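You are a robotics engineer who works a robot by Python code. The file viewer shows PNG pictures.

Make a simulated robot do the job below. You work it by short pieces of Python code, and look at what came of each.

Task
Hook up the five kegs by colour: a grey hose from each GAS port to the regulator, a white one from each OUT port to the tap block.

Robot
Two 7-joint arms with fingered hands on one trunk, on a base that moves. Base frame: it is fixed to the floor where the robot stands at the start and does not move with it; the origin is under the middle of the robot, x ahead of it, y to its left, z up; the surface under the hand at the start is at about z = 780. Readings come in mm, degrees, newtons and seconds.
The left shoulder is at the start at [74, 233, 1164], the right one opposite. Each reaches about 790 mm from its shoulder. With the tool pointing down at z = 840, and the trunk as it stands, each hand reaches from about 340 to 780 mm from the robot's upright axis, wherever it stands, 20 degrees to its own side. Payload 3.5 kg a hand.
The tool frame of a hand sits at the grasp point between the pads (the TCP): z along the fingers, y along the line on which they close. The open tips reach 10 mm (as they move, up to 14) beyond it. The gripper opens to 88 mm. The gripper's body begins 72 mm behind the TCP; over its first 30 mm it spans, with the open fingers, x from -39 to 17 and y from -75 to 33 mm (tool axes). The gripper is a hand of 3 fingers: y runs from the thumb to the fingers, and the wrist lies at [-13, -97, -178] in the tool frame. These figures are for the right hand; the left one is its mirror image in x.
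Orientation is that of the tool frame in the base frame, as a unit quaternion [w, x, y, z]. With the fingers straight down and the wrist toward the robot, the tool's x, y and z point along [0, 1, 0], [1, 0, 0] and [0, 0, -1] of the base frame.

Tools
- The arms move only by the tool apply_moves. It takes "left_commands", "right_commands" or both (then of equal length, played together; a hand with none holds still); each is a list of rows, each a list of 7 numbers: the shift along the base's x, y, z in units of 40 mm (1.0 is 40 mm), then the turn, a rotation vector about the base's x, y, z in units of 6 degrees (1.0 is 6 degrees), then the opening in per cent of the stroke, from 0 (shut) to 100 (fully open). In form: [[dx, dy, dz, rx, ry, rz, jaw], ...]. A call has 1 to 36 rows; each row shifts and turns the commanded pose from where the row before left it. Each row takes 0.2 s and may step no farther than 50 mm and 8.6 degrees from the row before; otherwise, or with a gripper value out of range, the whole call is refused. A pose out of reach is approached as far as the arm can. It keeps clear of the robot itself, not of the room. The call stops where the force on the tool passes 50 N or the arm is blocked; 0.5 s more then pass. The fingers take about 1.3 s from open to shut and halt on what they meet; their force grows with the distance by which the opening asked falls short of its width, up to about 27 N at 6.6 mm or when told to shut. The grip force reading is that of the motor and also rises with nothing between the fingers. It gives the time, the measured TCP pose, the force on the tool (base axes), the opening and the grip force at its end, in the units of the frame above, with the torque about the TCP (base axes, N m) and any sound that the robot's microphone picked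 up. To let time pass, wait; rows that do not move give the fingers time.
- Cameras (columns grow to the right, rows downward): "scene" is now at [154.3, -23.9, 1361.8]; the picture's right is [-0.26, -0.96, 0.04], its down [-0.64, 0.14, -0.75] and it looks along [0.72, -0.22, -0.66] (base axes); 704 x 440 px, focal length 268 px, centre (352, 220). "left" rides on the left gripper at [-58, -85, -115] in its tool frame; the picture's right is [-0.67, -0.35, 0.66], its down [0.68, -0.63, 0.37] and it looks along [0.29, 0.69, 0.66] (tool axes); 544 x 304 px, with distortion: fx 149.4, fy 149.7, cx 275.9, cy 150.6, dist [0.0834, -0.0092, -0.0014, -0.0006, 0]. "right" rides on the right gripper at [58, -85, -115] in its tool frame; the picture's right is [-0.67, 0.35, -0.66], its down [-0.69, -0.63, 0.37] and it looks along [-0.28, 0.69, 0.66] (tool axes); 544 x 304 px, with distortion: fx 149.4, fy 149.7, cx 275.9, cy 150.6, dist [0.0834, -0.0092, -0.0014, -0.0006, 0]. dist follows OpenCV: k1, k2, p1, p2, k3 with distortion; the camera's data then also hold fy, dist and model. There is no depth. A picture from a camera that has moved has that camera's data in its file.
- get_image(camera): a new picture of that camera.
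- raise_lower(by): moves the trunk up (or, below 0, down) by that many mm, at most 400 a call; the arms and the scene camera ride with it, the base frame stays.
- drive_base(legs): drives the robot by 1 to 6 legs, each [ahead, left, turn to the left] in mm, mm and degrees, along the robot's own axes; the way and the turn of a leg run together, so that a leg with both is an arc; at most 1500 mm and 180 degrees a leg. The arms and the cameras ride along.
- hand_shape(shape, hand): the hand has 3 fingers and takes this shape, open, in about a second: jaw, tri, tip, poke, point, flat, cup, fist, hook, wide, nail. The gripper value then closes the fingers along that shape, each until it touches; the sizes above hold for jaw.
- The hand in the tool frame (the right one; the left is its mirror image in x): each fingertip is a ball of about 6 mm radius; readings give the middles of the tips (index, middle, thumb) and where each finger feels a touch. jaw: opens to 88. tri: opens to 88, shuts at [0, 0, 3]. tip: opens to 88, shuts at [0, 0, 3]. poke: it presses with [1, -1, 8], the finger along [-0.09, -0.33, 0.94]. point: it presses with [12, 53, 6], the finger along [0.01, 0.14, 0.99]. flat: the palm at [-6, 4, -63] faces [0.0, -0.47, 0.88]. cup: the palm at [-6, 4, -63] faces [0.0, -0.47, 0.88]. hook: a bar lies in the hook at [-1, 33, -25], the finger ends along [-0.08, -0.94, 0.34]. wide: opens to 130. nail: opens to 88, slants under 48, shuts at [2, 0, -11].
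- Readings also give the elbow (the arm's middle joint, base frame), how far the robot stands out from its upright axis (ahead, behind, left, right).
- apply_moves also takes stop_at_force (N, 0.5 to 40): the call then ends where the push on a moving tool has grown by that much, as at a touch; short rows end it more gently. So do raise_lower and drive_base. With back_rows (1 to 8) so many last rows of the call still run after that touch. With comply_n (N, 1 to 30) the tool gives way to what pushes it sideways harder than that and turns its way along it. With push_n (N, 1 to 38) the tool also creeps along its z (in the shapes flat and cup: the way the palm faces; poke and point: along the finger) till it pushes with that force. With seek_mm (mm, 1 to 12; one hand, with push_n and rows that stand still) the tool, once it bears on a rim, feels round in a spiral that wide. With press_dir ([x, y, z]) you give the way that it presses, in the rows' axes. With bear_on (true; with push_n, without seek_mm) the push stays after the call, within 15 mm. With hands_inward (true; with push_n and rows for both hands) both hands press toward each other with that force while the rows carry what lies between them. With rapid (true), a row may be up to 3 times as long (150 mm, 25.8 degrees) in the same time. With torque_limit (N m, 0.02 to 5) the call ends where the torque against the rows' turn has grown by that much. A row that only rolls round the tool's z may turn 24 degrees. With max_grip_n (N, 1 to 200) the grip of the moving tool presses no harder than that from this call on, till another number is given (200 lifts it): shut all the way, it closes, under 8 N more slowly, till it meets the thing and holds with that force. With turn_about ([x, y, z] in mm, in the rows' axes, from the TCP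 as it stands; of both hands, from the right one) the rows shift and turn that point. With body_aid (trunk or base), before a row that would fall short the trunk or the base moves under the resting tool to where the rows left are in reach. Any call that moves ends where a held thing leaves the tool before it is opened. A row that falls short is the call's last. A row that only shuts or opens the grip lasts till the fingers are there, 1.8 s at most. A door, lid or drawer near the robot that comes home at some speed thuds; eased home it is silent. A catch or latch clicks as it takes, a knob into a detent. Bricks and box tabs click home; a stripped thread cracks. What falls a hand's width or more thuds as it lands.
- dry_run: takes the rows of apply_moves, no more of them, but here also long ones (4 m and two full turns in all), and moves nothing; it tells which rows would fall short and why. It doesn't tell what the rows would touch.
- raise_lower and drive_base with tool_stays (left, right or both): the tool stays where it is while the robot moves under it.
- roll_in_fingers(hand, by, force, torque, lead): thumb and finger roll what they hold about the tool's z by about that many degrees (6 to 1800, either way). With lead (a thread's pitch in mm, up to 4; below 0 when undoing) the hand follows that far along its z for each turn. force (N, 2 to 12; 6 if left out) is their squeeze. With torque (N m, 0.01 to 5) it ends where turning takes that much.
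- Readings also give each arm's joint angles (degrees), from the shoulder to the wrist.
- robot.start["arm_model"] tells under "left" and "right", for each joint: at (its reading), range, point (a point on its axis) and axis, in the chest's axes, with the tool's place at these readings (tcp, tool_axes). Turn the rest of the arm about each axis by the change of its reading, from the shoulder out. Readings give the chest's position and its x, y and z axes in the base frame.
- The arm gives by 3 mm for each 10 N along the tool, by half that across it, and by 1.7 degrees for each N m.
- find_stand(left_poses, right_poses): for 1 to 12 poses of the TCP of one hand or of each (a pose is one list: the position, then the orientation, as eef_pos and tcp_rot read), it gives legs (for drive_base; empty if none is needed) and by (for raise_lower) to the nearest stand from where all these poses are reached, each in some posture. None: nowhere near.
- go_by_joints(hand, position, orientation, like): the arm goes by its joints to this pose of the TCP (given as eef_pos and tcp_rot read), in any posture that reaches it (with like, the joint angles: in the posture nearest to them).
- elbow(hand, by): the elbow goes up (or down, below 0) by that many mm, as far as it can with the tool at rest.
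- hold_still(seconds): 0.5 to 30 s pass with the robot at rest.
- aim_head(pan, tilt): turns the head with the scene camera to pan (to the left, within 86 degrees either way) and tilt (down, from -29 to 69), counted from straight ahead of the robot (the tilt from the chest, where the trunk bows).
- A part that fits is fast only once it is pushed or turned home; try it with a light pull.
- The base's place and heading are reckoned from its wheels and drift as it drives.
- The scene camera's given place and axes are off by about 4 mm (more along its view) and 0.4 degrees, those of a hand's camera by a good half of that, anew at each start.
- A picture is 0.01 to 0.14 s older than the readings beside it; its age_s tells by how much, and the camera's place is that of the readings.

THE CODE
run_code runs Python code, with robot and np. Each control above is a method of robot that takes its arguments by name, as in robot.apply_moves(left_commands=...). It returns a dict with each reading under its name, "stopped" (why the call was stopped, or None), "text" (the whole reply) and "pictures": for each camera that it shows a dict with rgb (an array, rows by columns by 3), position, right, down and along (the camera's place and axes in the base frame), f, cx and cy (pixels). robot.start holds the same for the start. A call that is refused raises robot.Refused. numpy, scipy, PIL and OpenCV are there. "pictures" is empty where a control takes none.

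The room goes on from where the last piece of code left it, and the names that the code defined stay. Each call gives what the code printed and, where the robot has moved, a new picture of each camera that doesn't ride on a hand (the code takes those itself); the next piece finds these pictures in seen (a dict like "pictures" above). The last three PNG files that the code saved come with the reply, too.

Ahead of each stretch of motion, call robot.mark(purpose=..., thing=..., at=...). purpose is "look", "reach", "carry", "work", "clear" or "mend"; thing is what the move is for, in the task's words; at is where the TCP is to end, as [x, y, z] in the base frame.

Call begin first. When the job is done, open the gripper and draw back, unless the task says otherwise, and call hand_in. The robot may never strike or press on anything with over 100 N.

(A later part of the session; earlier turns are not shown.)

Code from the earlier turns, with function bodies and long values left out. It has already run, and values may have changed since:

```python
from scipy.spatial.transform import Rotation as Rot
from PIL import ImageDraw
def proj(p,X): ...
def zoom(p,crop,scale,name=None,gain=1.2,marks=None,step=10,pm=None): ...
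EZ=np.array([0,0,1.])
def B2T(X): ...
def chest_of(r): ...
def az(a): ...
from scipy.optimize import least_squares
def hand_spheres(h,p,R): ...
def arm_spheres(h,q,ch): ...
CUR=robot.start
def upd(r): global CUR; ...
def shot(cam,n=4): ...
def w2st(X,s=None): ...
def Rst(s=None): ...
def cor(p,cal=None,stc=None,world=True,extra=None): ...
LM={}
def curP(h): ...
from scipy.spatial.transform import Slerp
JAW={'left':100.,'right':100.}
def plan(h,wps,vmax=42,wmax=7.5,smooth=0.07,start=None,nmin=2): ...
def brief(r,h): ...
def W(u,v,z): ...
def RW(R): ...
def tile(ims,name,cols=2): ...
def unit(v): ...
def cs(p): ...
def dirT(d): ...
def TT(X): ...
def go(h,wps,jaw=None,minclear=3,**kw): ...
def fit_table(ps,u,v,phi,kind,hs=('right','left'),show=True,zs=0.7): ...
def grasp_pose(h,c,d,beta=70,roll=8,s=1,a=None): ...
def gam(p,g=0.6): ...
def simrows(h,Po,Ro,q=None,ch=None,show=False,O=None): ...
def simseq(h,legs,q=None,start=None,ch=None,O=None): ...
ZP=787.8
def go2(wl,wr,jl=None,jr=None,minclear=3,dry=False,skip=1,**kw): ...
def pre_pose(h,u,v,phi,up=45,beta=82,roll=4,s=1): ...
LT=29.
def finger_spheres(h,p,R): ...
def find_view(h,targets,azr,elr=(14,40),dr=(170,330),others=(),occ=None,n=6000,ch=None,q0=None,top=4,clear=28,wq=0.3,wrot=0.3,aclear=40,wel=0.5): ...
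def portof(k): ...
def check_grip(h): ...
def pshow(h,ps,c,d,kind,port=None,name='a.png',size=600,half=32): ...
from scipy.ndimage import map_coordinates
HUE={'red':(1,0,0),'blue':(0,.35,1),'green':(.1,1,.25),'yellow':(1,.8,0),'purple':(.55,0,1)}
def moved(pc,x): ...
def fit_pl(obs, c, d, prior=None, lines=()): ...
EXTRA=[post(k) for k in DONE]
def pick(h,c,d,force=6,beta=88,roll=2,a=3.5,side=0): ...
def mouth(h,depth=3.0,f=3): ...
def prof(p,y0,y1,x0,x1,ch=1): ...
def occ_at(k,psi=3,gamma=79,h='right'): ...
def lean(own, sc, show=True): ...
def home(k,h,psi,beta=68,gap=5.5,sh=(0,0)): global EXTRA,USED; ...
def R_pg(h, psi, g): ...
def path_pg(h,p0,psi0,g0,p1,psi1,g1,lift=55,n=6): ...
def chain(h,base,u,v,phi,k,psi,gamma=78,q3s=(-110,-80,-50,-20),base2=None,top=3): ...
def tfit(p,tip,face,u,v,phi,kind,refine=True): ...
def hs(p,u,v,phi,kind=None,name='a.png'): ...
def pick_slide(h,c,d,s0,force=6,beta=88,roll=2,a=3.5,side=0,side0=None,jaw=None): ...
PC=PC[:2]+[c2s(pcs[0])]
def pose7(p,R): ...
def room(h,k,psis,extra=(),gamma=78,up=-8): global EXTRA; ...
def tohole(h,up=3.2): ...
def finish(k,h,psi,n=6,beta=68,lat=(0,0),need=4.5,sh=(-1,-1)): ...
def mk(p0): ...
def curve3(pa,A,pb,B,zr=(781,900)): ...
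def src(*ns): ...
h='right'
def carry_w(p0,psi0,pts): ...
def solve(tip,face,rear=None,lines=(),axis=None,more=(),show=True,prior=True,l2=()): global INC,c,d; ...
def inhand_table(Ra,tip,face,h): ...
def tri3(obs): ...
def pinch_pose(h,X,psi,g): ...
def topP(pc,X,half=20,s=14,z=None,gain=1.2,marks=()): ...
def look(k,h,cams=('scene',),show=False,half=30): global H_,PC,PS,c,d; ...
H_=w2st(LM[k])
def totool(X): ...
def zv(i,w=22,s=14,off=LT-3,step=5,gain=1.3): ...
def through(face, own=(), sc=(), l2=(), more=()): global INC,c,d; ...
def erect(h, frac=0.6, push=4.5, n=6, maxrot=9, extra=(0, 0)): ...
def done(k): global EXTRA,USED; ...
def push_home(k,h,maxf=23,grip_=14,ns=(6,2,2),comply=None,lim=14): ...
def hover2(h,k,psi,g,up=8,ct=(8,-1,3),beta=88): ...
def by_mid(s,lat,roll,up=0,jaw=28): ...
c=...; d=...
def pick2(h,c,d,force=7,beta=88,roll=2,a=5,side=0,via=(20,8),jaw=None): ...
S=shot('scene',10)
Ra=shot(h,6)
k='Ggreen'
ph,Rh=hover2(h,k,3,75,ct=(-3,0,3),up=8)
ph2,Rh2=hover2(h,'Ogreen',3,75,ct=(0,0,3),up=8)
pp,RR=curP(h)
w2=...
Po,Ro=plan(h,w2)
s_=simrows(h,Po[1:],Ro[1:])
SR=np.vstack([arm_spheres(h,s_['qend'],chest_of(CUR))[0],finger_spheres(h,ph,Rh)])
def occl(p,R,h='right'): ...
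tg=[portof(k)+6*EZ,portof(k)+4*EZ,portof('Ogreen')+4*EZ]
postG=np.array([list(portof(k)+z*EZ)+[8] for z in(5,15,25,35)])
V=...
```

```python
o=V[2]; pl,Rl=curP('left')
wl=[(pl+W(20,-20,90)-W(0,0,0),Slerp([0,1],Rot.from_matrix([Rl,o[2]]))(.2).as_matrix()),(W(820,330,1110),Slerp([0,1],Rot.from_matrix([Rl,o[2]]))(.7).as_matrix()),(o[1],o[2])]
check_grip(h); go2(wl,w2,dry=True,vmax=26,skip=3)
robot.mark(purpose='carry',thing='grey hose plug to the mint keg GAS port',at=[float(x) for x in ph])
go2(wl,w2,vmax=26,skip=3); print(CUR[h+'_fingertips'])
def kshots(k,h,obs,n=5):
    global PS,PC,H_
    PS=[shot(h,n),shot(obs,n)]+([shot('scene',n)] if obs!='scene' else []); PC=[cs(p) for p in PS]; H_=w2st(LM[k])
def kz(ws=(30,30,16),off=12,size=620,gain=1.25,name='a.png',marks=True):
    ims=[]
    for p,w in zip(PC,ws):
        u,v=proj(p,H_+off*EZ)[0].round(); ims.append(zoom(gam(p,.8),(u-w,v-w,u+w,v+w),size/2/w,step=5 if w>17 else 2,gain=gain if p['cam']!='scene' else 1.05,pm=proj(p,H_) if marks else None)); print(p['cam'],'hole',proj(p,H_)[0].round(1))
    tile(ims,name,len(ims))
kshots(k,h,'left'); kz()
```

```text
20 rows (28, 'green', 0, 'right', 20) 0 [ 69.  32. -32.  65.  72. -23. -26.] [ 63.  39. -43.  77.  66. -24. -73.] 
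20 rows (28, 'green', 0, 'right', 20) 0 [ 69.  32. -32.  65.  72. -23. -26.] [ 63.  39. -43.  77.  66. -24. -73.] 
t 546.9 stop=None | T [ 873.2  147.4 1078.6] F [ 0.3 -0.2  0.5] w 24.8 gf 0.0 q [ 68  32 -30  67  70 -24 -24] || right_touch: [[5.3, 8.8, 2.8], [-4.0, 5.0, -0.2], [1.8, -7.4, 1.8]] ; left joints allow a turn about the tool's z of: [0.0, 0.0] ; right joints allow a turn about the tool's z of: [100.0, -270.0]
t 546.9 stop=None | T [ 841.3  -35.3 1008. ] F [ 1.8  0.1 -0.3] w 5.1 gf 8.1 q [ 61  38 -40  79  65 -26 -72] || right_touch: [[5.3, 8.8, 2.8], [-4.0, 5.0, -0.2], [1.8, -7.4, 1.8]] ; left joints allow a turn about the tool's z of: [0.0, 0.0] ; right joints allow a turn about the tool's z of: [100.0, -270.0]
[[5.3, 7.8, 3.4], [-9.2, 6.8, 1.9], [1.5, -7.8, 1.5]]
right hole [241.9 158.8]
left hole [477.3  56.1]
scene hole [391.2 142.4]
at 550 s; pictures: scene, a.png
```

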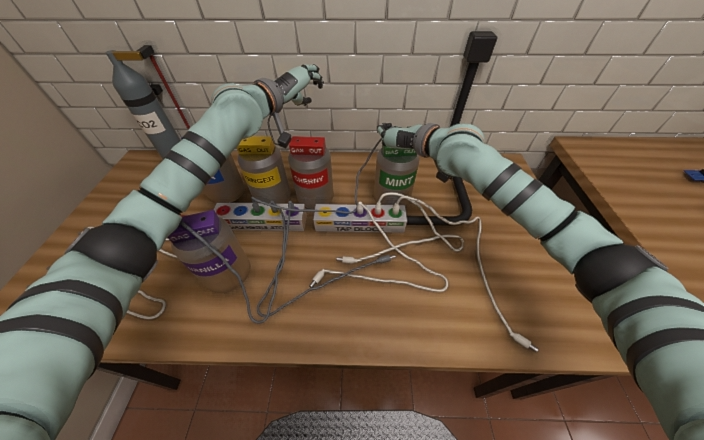

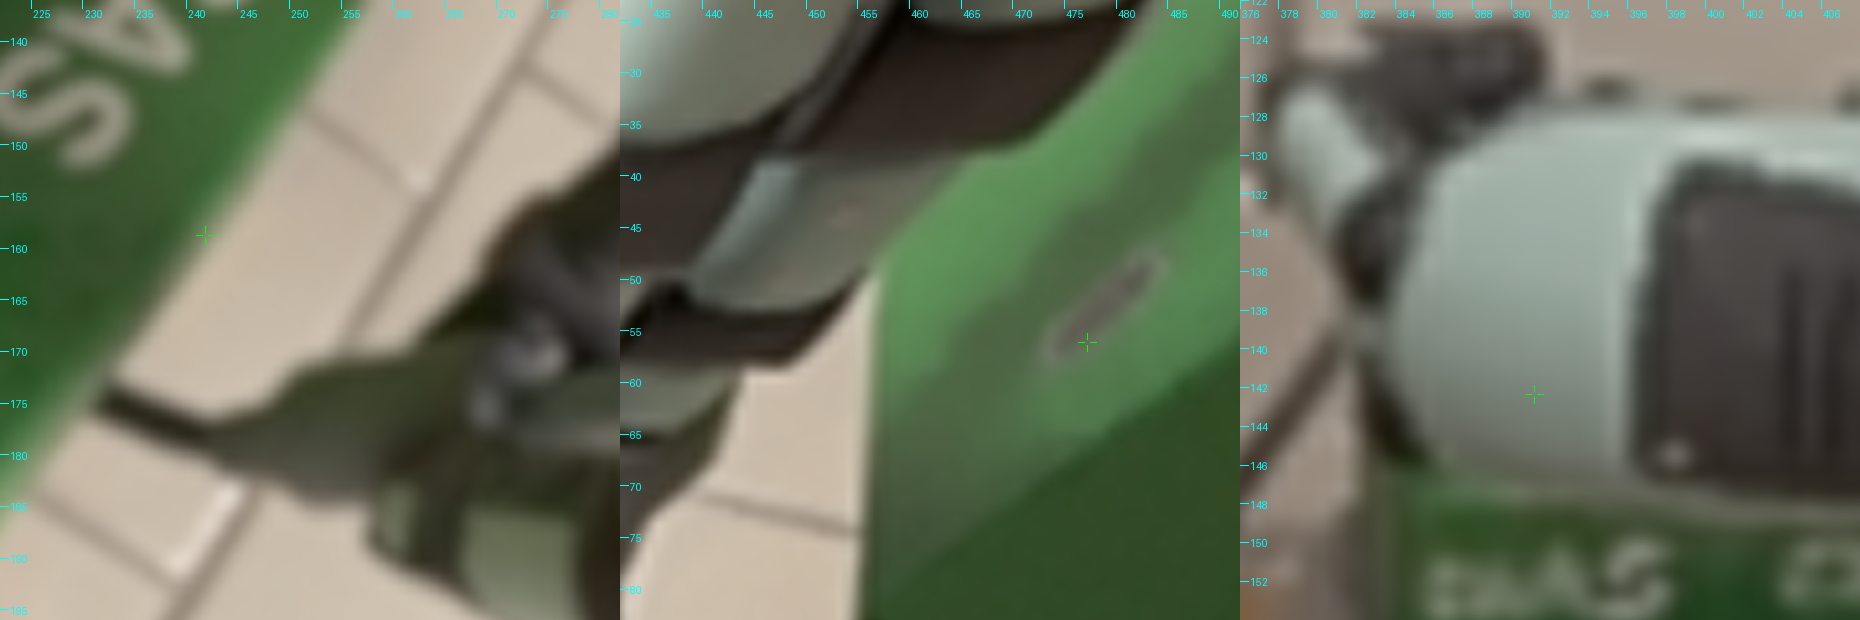

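```python
tile([zoom(gam(PS[0],.7),(130,60,400,304),3.5,step=20,gain=1.25),zoom(gam(PS[1],.7),(320,0,544,200),4.2,step=20,gain=1.2)],'a.png',2)
tile([zoom(gam(PS[2],.8),(230,110,480,260),6,step=10,gain=1.1)],'b.png',1)
```

```text
at 550 s; pictures: a.png, b.png
```

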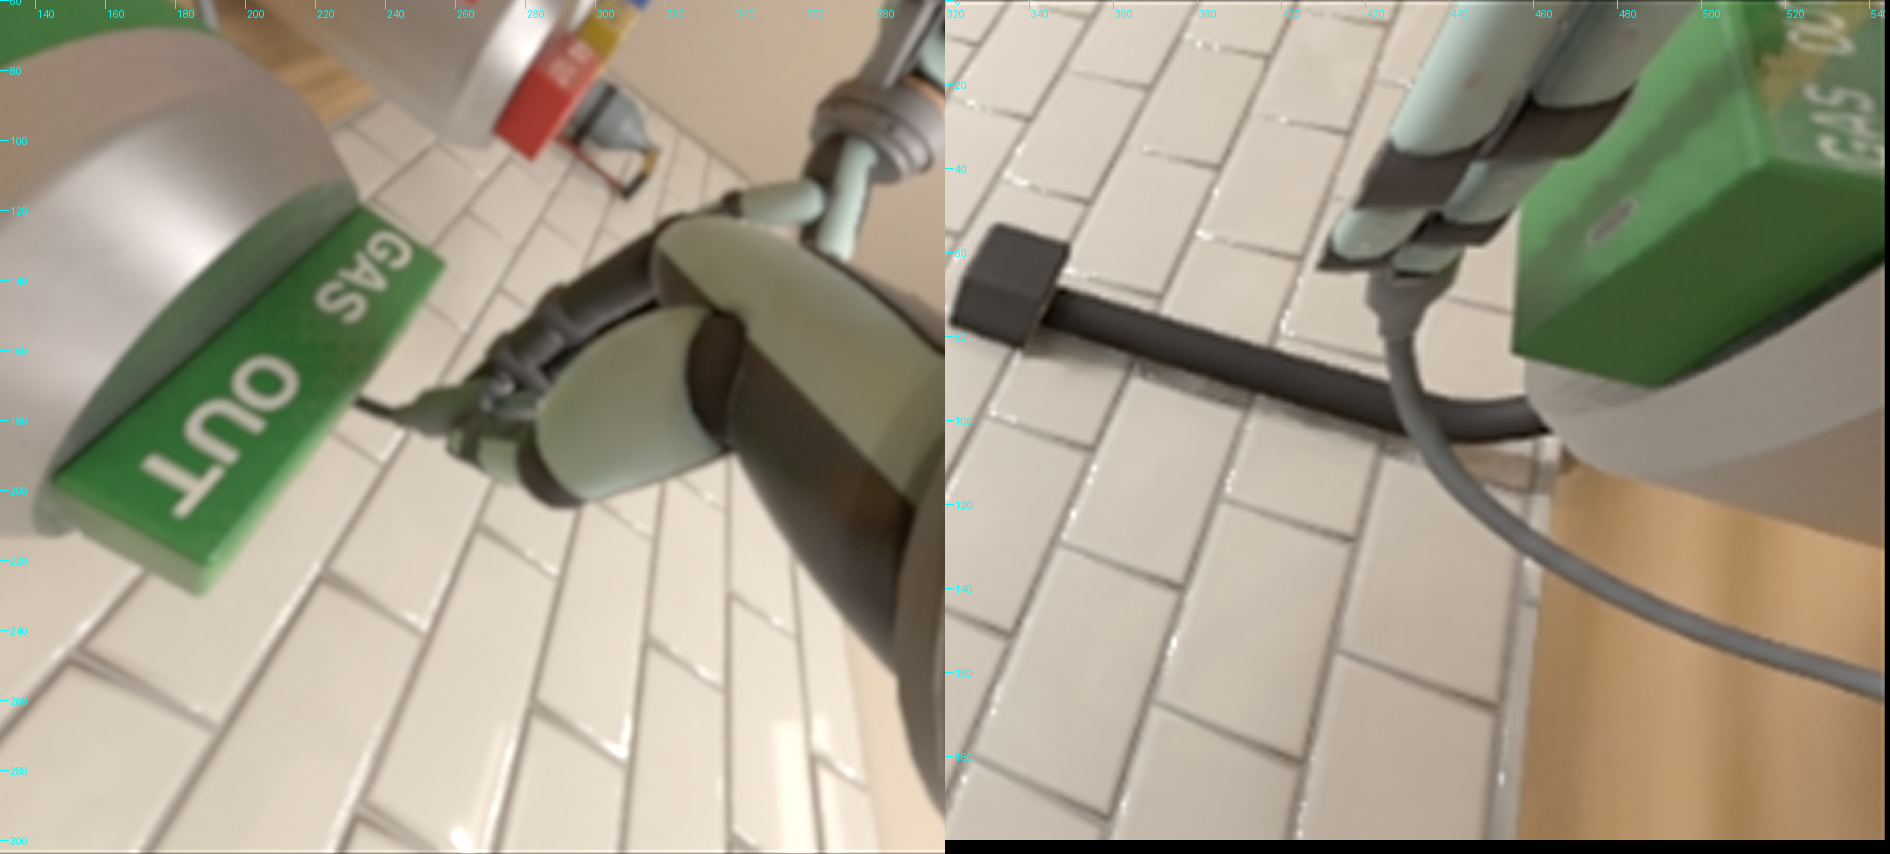

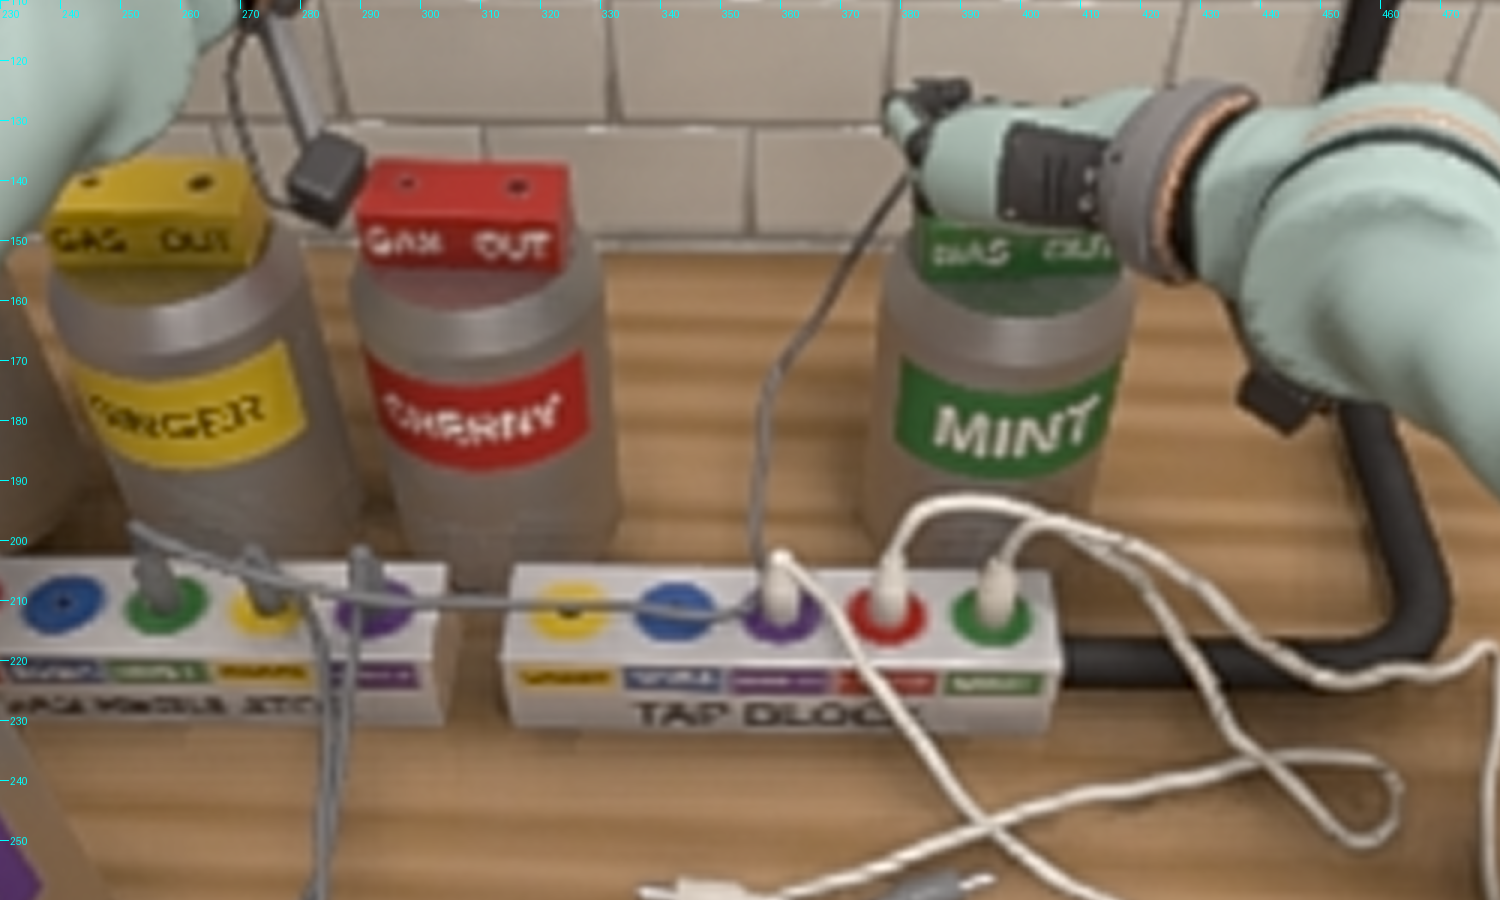

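```python
pp,RR=curP(h)
w=[(pp+W(-45,8,18)-W(0,0,0),RR),(W(690,15,1015),RW(R_pg(h,12,60))),(W(565,0,945),RW(R_pg(h,45,28))),(W(570,-100,880),RW(R_pg(h,75,8))),(W(598,-160,845),RW(R_pg(h,86,0)))]
ok=go(h,w,dry=True,vmax=24)
robot.mark(purpose='mend',thing='mint gas hose plug back to the table',at=[float(x) for x in W(605,-190,792)])
if ok:
    go(h,w,vmax=24); print(CUR[h+'_fingertips'])
    Ra=shot(h); S=shot('scene',6); tile([zoom(gam(Ra,.8),(185,115,375,304),3.5,gain=1.3,step=10),zoom(gam(S,.8),(240,180,500,330),4.4,step=10)],'a.png',1)
```

```text
23 rows {'qend': array([  74.,   44.,  -72.,   68.,  156., -132.,  -86.]), 'err': 0.0, 'marg': 8, 'clear': (28, 'green', 0)} every row is in reach
t 559.2 stop=None | T [ 596.5 -157.1  844. ] F [-0.7 -0.2  0.4] w 2.5 gf 7.6 q [  74   44  -71   70  156 -132  -85] || right_touch: [[3.5, 7.3, 4.3], [-5.1, 2.6, 7.0], [0.0, -7.8, 2.7]] ; right joints allow a turn about the tool's z of: [220.0, -120.0]
[[5.2, 8.3, 3.7], [-9.6, 5.3, 1.3], [-0.1, -8.2, 3.3]]
at 560 s; pictures: scene, a.png
```

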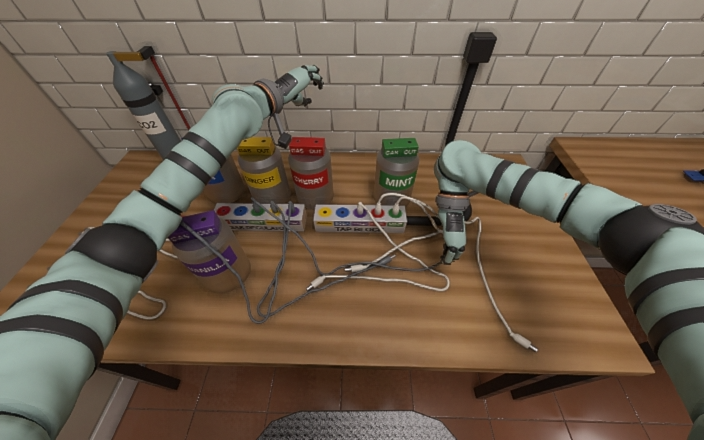

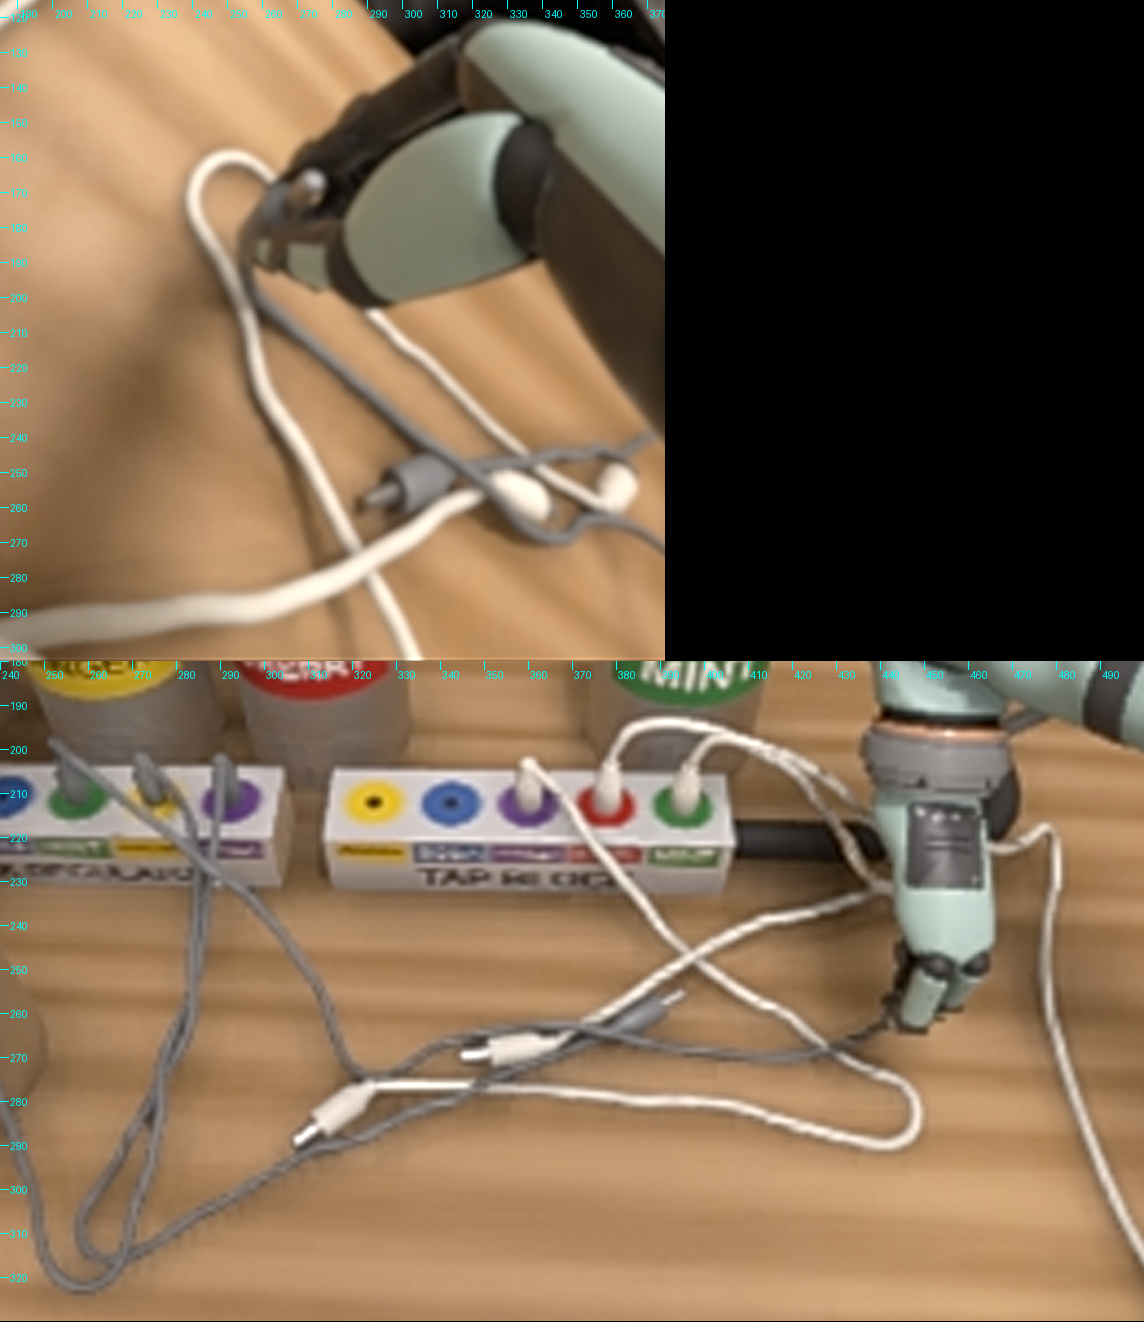

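```python
w=[(W(610,-178,818),RW(R_pg(h,86,18))),(W(616,-200,797),RW(R_pg(h,86,28)))]
ok=go(h,w,dry=True,vmax=12,minclear=-99)
if ok:
    go(h,w,vmax=12,wmax=6,minclear=-99); print(CUR[h+'_fingertips'])
    Ra=shot(h); S=shot('scene',6); tile([zoom(gam(Ra,.8),(205,125,335,255),4.6,gain=1.3,step=10),zoom(gam(S,.8),(420,235,490,305),8.6,step=10)],'a.png',2)
```

```text
8 rows {'qend': array([  61.,   43.,  -54.,   51.,  155., -132., -119.]), 'err': 0.0, 'marg': 8, 'clear': (25, 'table', 0)} every row is in reach
t 561.6 stop=None | T [ 615.7 -200.2  799.1] F [-2.8  2.7  8.1] w 2.4 gf 5.1 q [  60   44  -53   53  155 -132 -119] || right_touch: [[4.6, 5.1, 5.5], [-5.8, 3.9, 8.6], [0.6, -3.5, 5.0]] ; right joints allow a turn about the tool's z of: [150.0, -80.0]
[[5.4, 6.3, 3.4], [-8.9, 5.7, 2.9], [-0.2, -7.1, 1.0]]
at 562 s; pictures: scene, a.png
```

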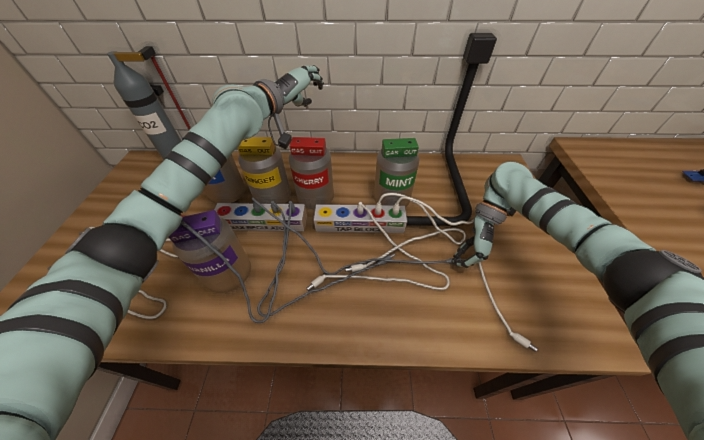

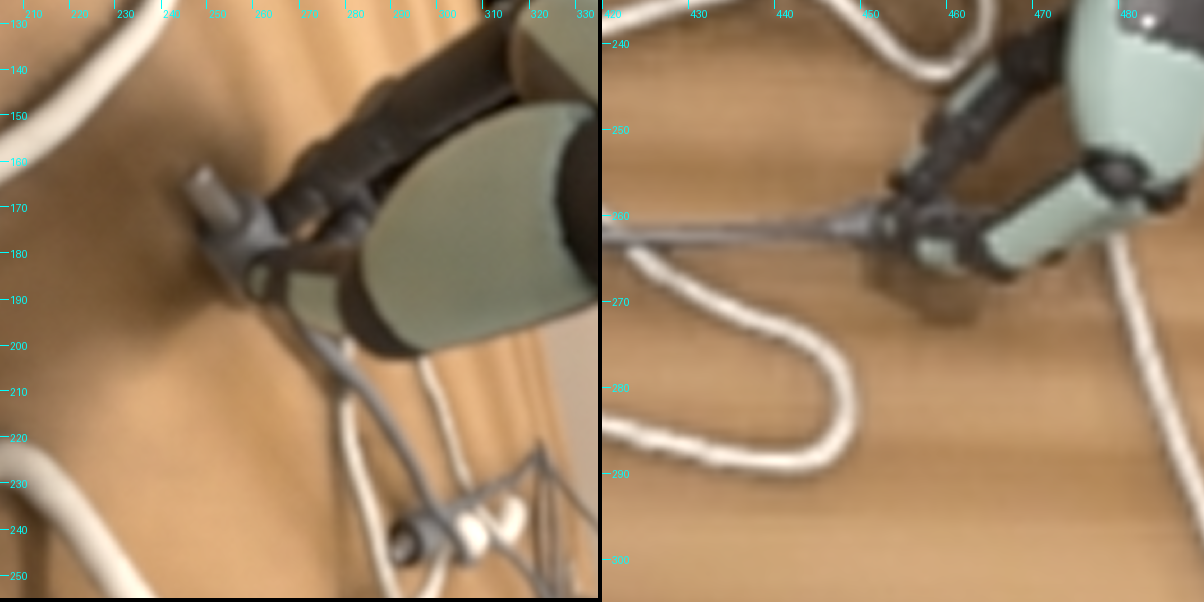

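```python
pq,Rq=pre_pose(h,436,-292,-125,up=32,beta=88,roll=2); pq=pq-8*(Rst().T@az(-125))
pp,RR=curP(h)
w=[(pp+W(-5,-12,45)-W(0,0,0),RW(R_pg(h,84,20))),(W(520,-255,865),RW(R_pg(h,68,6))),(pq,Rq)]
k='Ogreen'; ph,Rh=hover2(h,k,3,75,ct=(10,0,3),up=8)
w2=[(pq+5*EZ,Rq),(W(500,-200,900),RW(R_pg(h,42,15))),(W(620,-120,990),RW(R_pg(h,22,42))),(W(740,-88,1035),RW(R_pg(h,8,66))),(ph-30*Rh[:,2]+6*EZ,Rh),(ph,Rh)]
simseq(h,[('pre',w),('down',[(pq-32*EZ,Rq)]),('carry',w2)])
robot.mark(purpose='reach',thing='free plug of the mint white hose',at=[float(x) for x in pq-32*EZ])
ok=go(h,w,dry=True)
if ok:
    r=upd(robot.apply_moves(right_commands=[[0,0,1.5/40,0,0,0,14],[0,0,2/40,0,0,0,28]])); JAW[h]=28
    go(h,w,jaw=26); Ra=shot(h); hs(Ra,436,-292,-125)
```

```text
pre 8 {'qend': array([  43.,   79.,  -57.,  106.,  146., -103.,  -82.]), 'err': 0.0, 'marg': 6, 'clear': (41, 'table', 0)}
down 3 {'qend': array([  40.,   76.,  -57.,  102.,  141., -101.,  -85.]), 'err': 0.0, 'marg': 19, 'clear': (21, 'table', 2)}
carry 17 {'qend': array([ 62.,  43., -41.,  76.,  83., -24., -87.]), 'err': 0.0, 'marg': 18, 'clear': (34, 'table', 2)}
8 rows {'qend': array([  43.,   79.,  -57.,  106.,  146., -103.,  -82.]), 'err': 0.0, 'marg': 6, 'clear': (27, 'table', 0)} every row is in reach
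t 564.8 stop=None | T [ 439.5 -284.   821. ] F [-0.2  0.7  0.2] w 24.0 gf 0.0 q [  42   80  -56  107  145 -102  -82] || right joints allow a turn about the tool's z of: [90.0, -150.0]
at 565 s; pictures: scene, a.png
```

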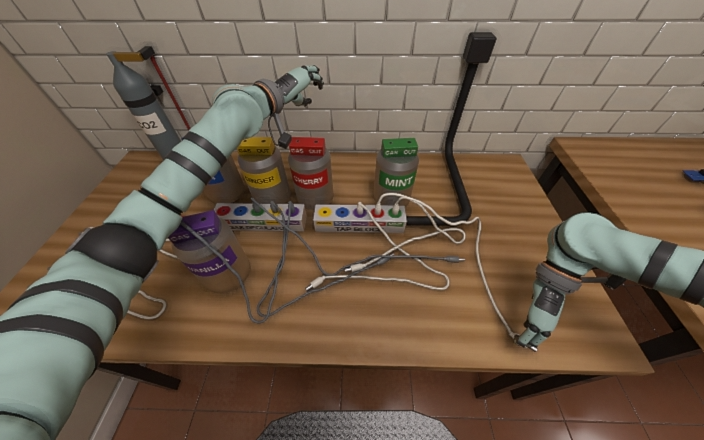

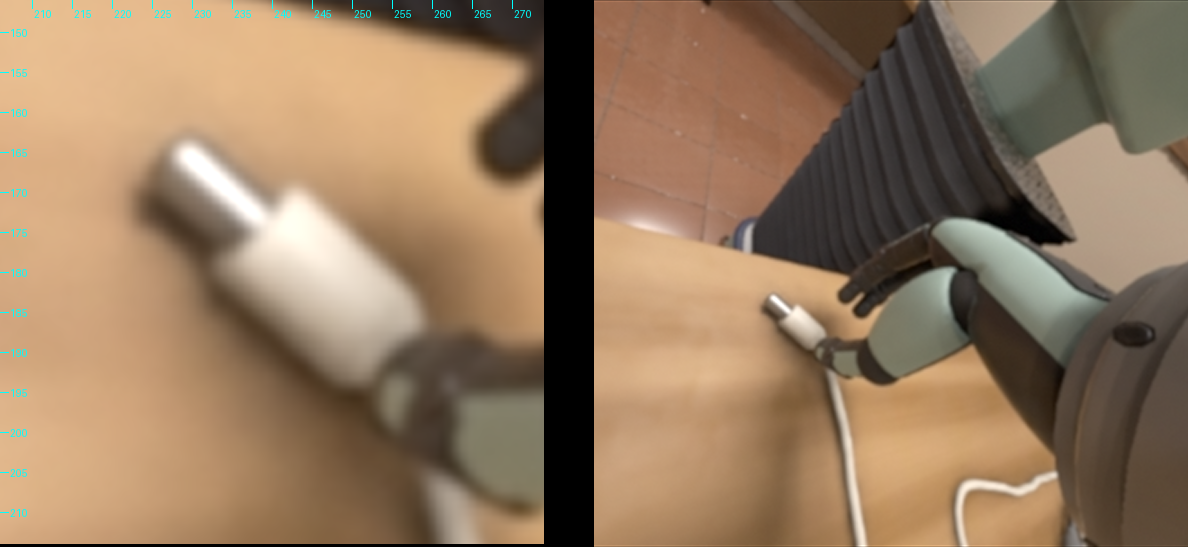

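```python
KIND='w'
c,d=tfit(Ra,(227.8,166),(238,175),436,-292,-125,'w')
pg,Rg=pick2(h,c,d,a=12,via=(18,7),force=9)
Ra=shot(h); pp,RR=curP(h)
c,d=fit_table([Ra],*TT(c)[:2],dirT(d)[0],'w'); print(RR.T@(c-pp),RR.T@d); pshow(h,[Ra],c,d,'w',half=45)
```

```text
res [-0.5 -0.5  0.6  0.4]
[ 434.2 -290.1  787.8] (-127.0, 0.0)
fit [(41, 0.55)] sd [0.4 0.5 0.7 1.9 1.4]
plug [ 433.6 -291.   788. ] (-124.9, -0.1)
t 566.7 stop=None | T [ 439.7 -283.4  797.5] F [-0.9  0.5  0.1] w 24.6 gf 0.1 q [  40   77  -56  104  142 -101  -83] || right joints allow a turn about the tool's z of: [90.0, -150.0]
t 568.5 stop=stopped in row 6 (right hand): the force on the tool changed by as much as was asked; the commanded pose now lies on the row's line, as far along as the tool got | T [ 439.7 -282.   790.7] F [1.  1.1 2.6] w 22.2 gf 0.0 q [  40   76  -57  104  141 -101  -84] || right_touch: [-, -, [2.9, -21.1, 9.6]] ; right joints allow a turn about the tool's z of: [90.0, -150.0] ; stopped in row 6 (right hand): the force on the tool changed by as much as was asked; the commanded pose now lies on the row's line, as far along as the tool got
off [0.74 0.41 0.23]
t 569.9 stop=None | T [ 439.8 -282.   790.7] F [-0.1 -0.   0.4] w 6.1 gf 8.7 q [  40   76  -57  104  141 -101  -84] || left_mean force: [-0.29, -0.03, -0.13] ; right_mean force: [-0.08, -0.45, 2.51] ; right_touch: [[5.9, 6.5, 4.3], [-7.4, 5.2, 3.3], [0.2, -8.2, 3.2]] ; right joints allow a turn about the tool's z of: [90.0, -150.0]
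off [0.83 0.44 0.23] [[6.0, 10.0, 4.3], [-9.0, 8.7, 2.7], [-0.9, -12.6, 2.6]]
fit [(22, 0.62)] sd [0.4 0.7 0.7 3.1 1.5]
plug [ 433.5 -288.9  787.7] (-121.6, -0.2)
[9.18 1.08 3.38] [ 1.   -0.06  0.04]
at 570 s; pictures: scene, a.png
```

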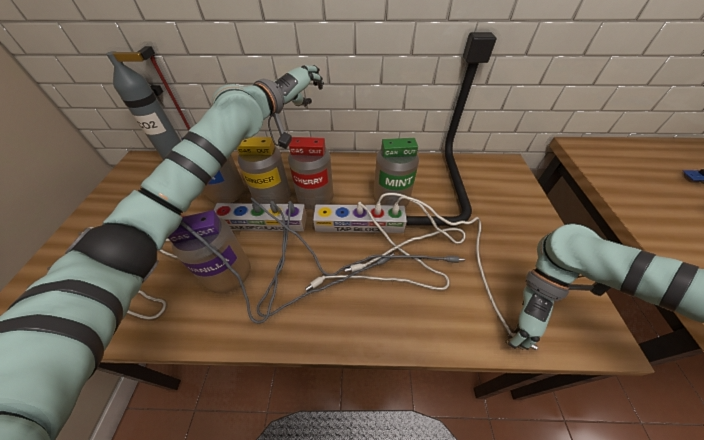

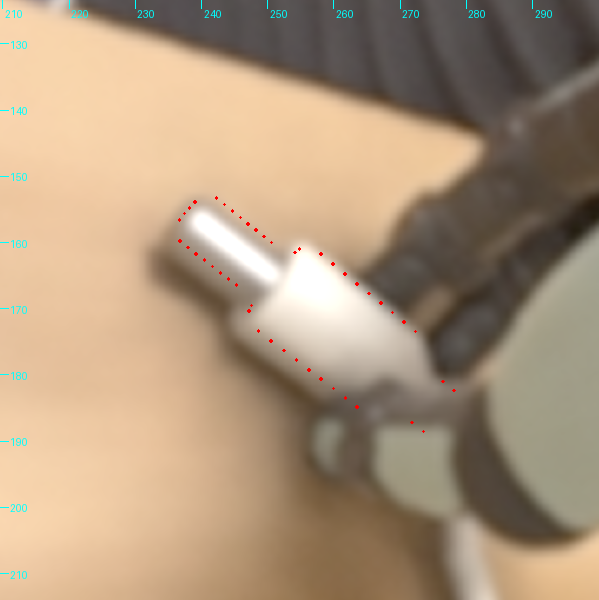

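```python
check_grip(h); pp,RR=curP(h); ph,Rh=hover2(h,k,3,77,ct=(9,0,3),up=8)
robot.mark(purpose='carry',thing='white hose plug to the mint keg OUT port',at=[float(x) for x in ph])
wa=[(pp+30*EZ,RR),(W(490,-205,905),RW(R_pg(h,42,15))),(W(620,-120,1000),RW(R_pg(h,22,42)))]
go(h,wa,vmax=28); print(CUR[h+'_fingertips'])
Ra=shot(h); S=shot('scene'); tile([zoom(gam(Ra,.8),(180,110,374,304),3.2,gain=1.2,step=10),zoom(gam(S,.8),(350,110,570,330),2.8,step=10)],'a.png',2)
```

```text
t 573.1 stop=None | T [ 620.6 -121.  1001.1] F [ 0.7 -0.4  0.6] w 6.0 gf 8.7 q [ 51  73 -37 115 120 -55 -69] || right_touch: [[5.5, 7.0, 2.9], [-9.0, 4.9, 3.4], [-1.3, -8.6, 2.6]] ; right joints allow a turn about the tool's z of: [150.0, -210.0]
[[6.0, 10.0, 4.3], [-10.0, 8.8, 3.6], [-1.2, -10.6, 3.1]]
at 573 s; pictures: scene, a.png
```

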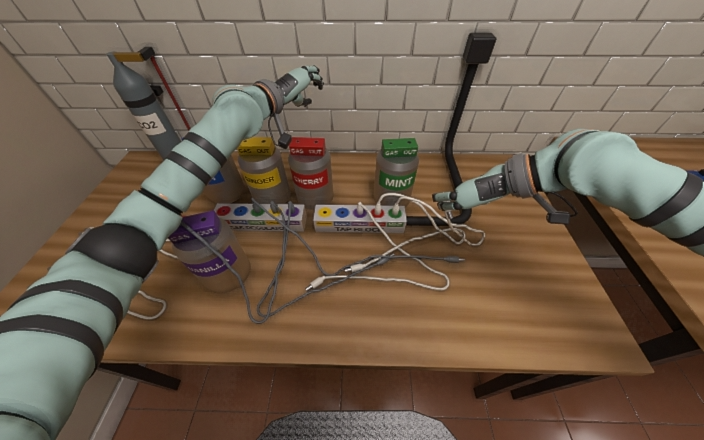

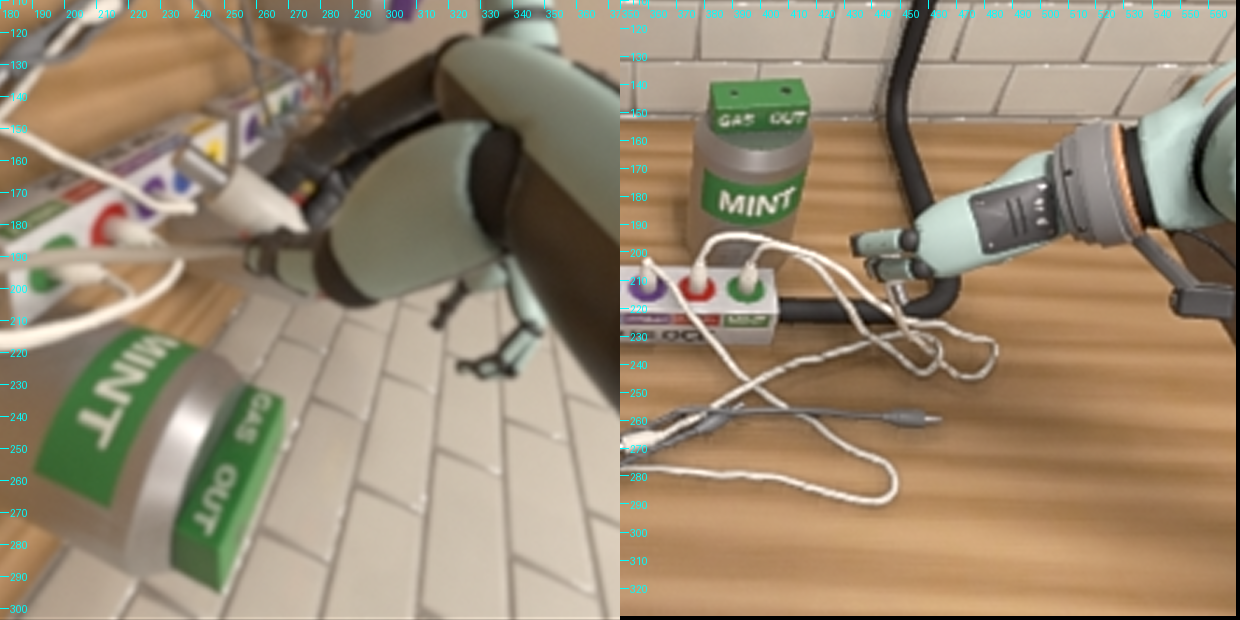

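```python
wb=[(W(740,-90,1042),RW(R_pg(h,8,66))),(ph-30*Rh[:,2]+6*EZ,Rh),(ph,Rh)]
go(h,wb,vmax=28); print(CUR[h+'_fingertips'])
kshots(k,h,'left'); kz()
```

```text
t 576.4 stop=None | T [ 844.5  -79.5 1018.4] F [ 0.2  0.2 -0.1] w 6.0 gf 9.6 q [ 62  45 -42  79  76 -21 -81] || right_touch: [[6.1, 6.7, 4.6], [-8.5, 5.1, 2.8], [-0.8, -7.3, 3.5]] ; right joints allow a turn about the tool's z of: [150.0, -280.0]
[[6.0, 10.0, 4.3], [-10.0, 8.8, 3.6], [-1.2, -10.6, 3.1]]
right hole [230.9 150.6]
left hole [476.9  31.8]
scene hole [409.6 142.3]
at 576 s; pictures: scene, a.png
```

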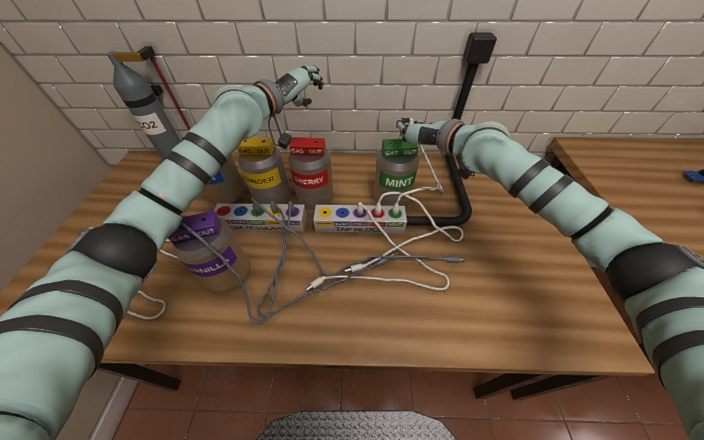

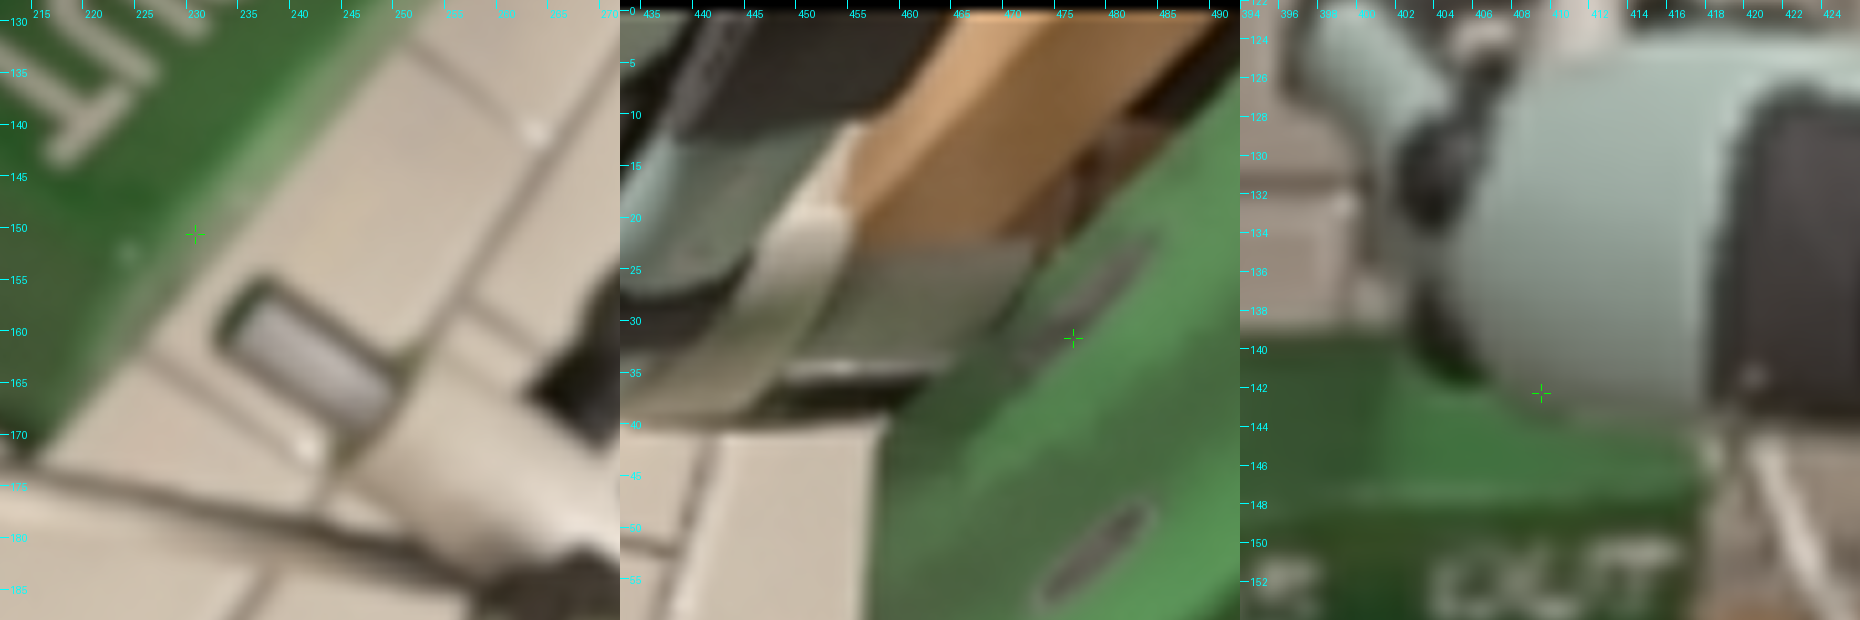

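```python
print(HUE)
CP=np.array([43.,21.,30.,0.,0.])   # half length, half depth, height, top above LM, shift of the box away from the holes
def cframe(col):
    G,O=LM['G'+col],LM['O'+col]; e=unit(G-O); return (G+O)/2,np.stack([np.cross(e,EZ),e,EZ],1)
def cedges(col,P,campos,n=14):
    o,A=cframe(col); Lh,D,Hh,dz,du=P; cl=A.T@(campos-o); X=[];N=[];T=[]
    vis={(0,1):cl[0]>D+du,(0,-1):cl[0]<-D+du,(1,1):cl[1]>Lh,(1,-1):cl[1]<-Lh,(2,1):cl[2]>dz}
    t=np.linspace(-.88,.88,n)
    for s in(1,-1):
        if vis[(2,1)]!=vis[(0,s)]:
            for x in t: X.append([du+s*D,x*Lh,dz]); N.append([s,0,1]); T.append([0,1,0])
        if vis[(2,1)]!=vis[(1,s)]:
            for x in t[::2]: X.append([du+x*D,s*Lh,dz]); N.append([0,s,1]); T.append([1,0,0])
        for s2 in(1,-1):
            if vis[(0,s)]!=vis[(1,s2)]:
                for x in np.linspace(.1,.8,8): X.append([du+s*D,s2*Lh,dz-x*Hh]); N.append([s,s2,0]); T.append([0,0,1])
    return o+np.array(X)@A.T,np.array(N,float)@A.T,np.array(T,float)@A.T
def cap_edges_px(pc,col,X,N,T,rng):
    uv=proj(pc,X); im=np.asarray(pc['rgb'],np.float32); t=proj(pc,X+.5*T)-uv; n=np.c_[-t[:,1],t[:,0]]; n/=np.linalg.norm(n,axis=1)[:,None]+1e-9
    n*=np.sign(((proj(pc,X+.5*N)-uv)*n).sum(1))[:,None]
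    ss=np.arange(-rng-1.5,rng+1.51,.25); q=uv[:,None,:]+ss[None,:,None]*n[:,None,:]-.5
    PR=np.stack([map_coordinates(im[...,c_],[q[...,1],q[...,0]],order=1,mode='nearest') for c_ in range(3)],2)/np.array([1.07,1,.95])
    hv=np.array(HUE[col],float); hv=unit(hv-hv.mean()); out=[]
    for i in range(len(X)):
        if not(4<uv[i,0]<im.shape[1]-4 and 4<uv[i,1]<im.shape[0]-4) or (X[i]-pc['position'])@pc['along']<20: continue
        pr=PR[i]; ch=(pr+6)/(pr+6).mean(1)[:,None]-1; g=ch@hv; dg=g[:-12]-g[12:]; j=np.argmax(dg)
        if j<1 or j>len(dg)-2 or dg[j]<.12 or g[j]<.14 or g[j]<.6*np.linalg.norm(ch[j]): continue
        seg=pr[j:j+13]; dv=seg[-1]-seg[0]; lum=seg@np.array([.3,.59,.11])
        if abs(lum[-1]-lum[0])<14: continue
        f=np.clip((lum-lum[0])/(lum[-1]-lum[0]),0,1); e=ss[j]+3-np.trapezoid(f,dx=.25); out.append((i,uv[i]+e*n[i],n[i]))
    return out
def fit_cap(ps,col,holes=None,free=False,rngs=(4,2.5,1.5),show=True,srot=.2):
    # holes: {picture index: {port: uv}}
    global CP
    pcs=[cor(p) for p in ps]; x=np.zeros(6*len(ps)); P=CP.copy(); holes=holes or {}
    for rng in rngs:
        E=[];CPOS=[moved(pc,x[6*i:6*i+6])['position'] for i,pc in enumerate(pcs)]
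        for i,pc in enumerate(pcs): E.append(cap_edges_px(moved(pc,x[6*i:6*i+6]),col,*cedges(col,P,CPOS[i]),rng*(.5 if ps[i]['cam']=='scene' else 1)))
        def res(y):
            PP=y[6*len(ps):] if free else P; r=[np.zeros(1)]
            for i,pc in enumerate(pcs):
                m=moved(pc,y[6*i:6*i+6])
                if E[i]:
                    X_=cedges(col,PP,CPOS[i])[0]
                    if len(X_)!=len(cedges(col,P,CPOS[i])[0]): X_=cedges(col,P,CPOS[i])[0]
                    r.append(((proj(m,X_[[e[0] for e in E[i]]])-np.array([e[1] for e in E[i]]))*np.array([e[2] for e in E[i]])).sum(1)/.5)
            r=np.concatenate(r); r=np.sign(r)*np.sqrt(2*np.log1p(r*r/2))
            hr=[(proj(moved(pcs[i],y[6*i:6*i+6]),LM[kk])[0]-np.array(uv))/.2 for i,H in holes.items() for kk,uv in H.items()]
            return np.r_[r,np.concatenate(hr) if hr else [],(y[:6*len(ps)].reshape(-1,6)/np.array([3,3,3,srot,srot,srot])).ravel(),(PP-CP)/np.array([5,5,1,.7,.5])]
        so=least_squares(res,np.r_[x,P] if free else x,max_nfev=15); x=so.x[:6*len(ps)]
        if free: P=so.x[6*len(ps):]
    out=[moved(pc,x[6*i:6*i+6]) for i,pc in enumerate(pcs)]
    if show:
        for i,p in enumerate(ps): print(p['cam'],len(E[i]),'shift',B2T(x[6*i:6*i+3]).round(1),x[6*i+3:6*i+6].round(2))
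        print(P.round(2))
    if free: CP=P
    return out,E
def capshow(pcs,E,col,name='a.png',size=620):
    ims=[]
    for pc,e in zip(pcs,E):
        X=cedges(col,CP,pc['position'])[0]; uv=proj(pc,np.vstack([X,LM['G'+col],LM['O'+col]])); cx,cy=((uv.min(0)+uv.max(0))/2).round(); w=int(np.ptp(uv,axis=0).max()/2+10); s=size/2/w
        im=zoom(gam(pc,.8),(cx-w,cy-w,cx+w,cy+w),s,step=10,gain=1.2); dr=ImageDraw.Draw(im)
        for u,v in uv: u=(u-cx+w)*s; v=(v-cy+w)*s; dr.ellipse([u-1.5,v-1.5,u+1.5,v+1.5],fill=(255,0,0))
        for _,(u,v),_n in e: u=(u-cx+w)*s; v=(v-cy+w)*s; dr.ellipse([u-1.5,v-1.5,u+1.5,v+1.5],fill=(0,255,255))
        ims.append(im)
    tile(ims,name,len(ims))
pcs=[cor(p) for p in [PS[0],PS[1],S]]; capshow(pcs,[[],[],[]],'green')
```

```text
{'red': (1, 0, 0), 'blue': (0, 0.35, 1), 'green': (0.1, 1, 0.25), 'yellow': (1, 0.8, 0), 'purple': (0.55, 0, 1)}
at 576 s; pictures: a.png
```

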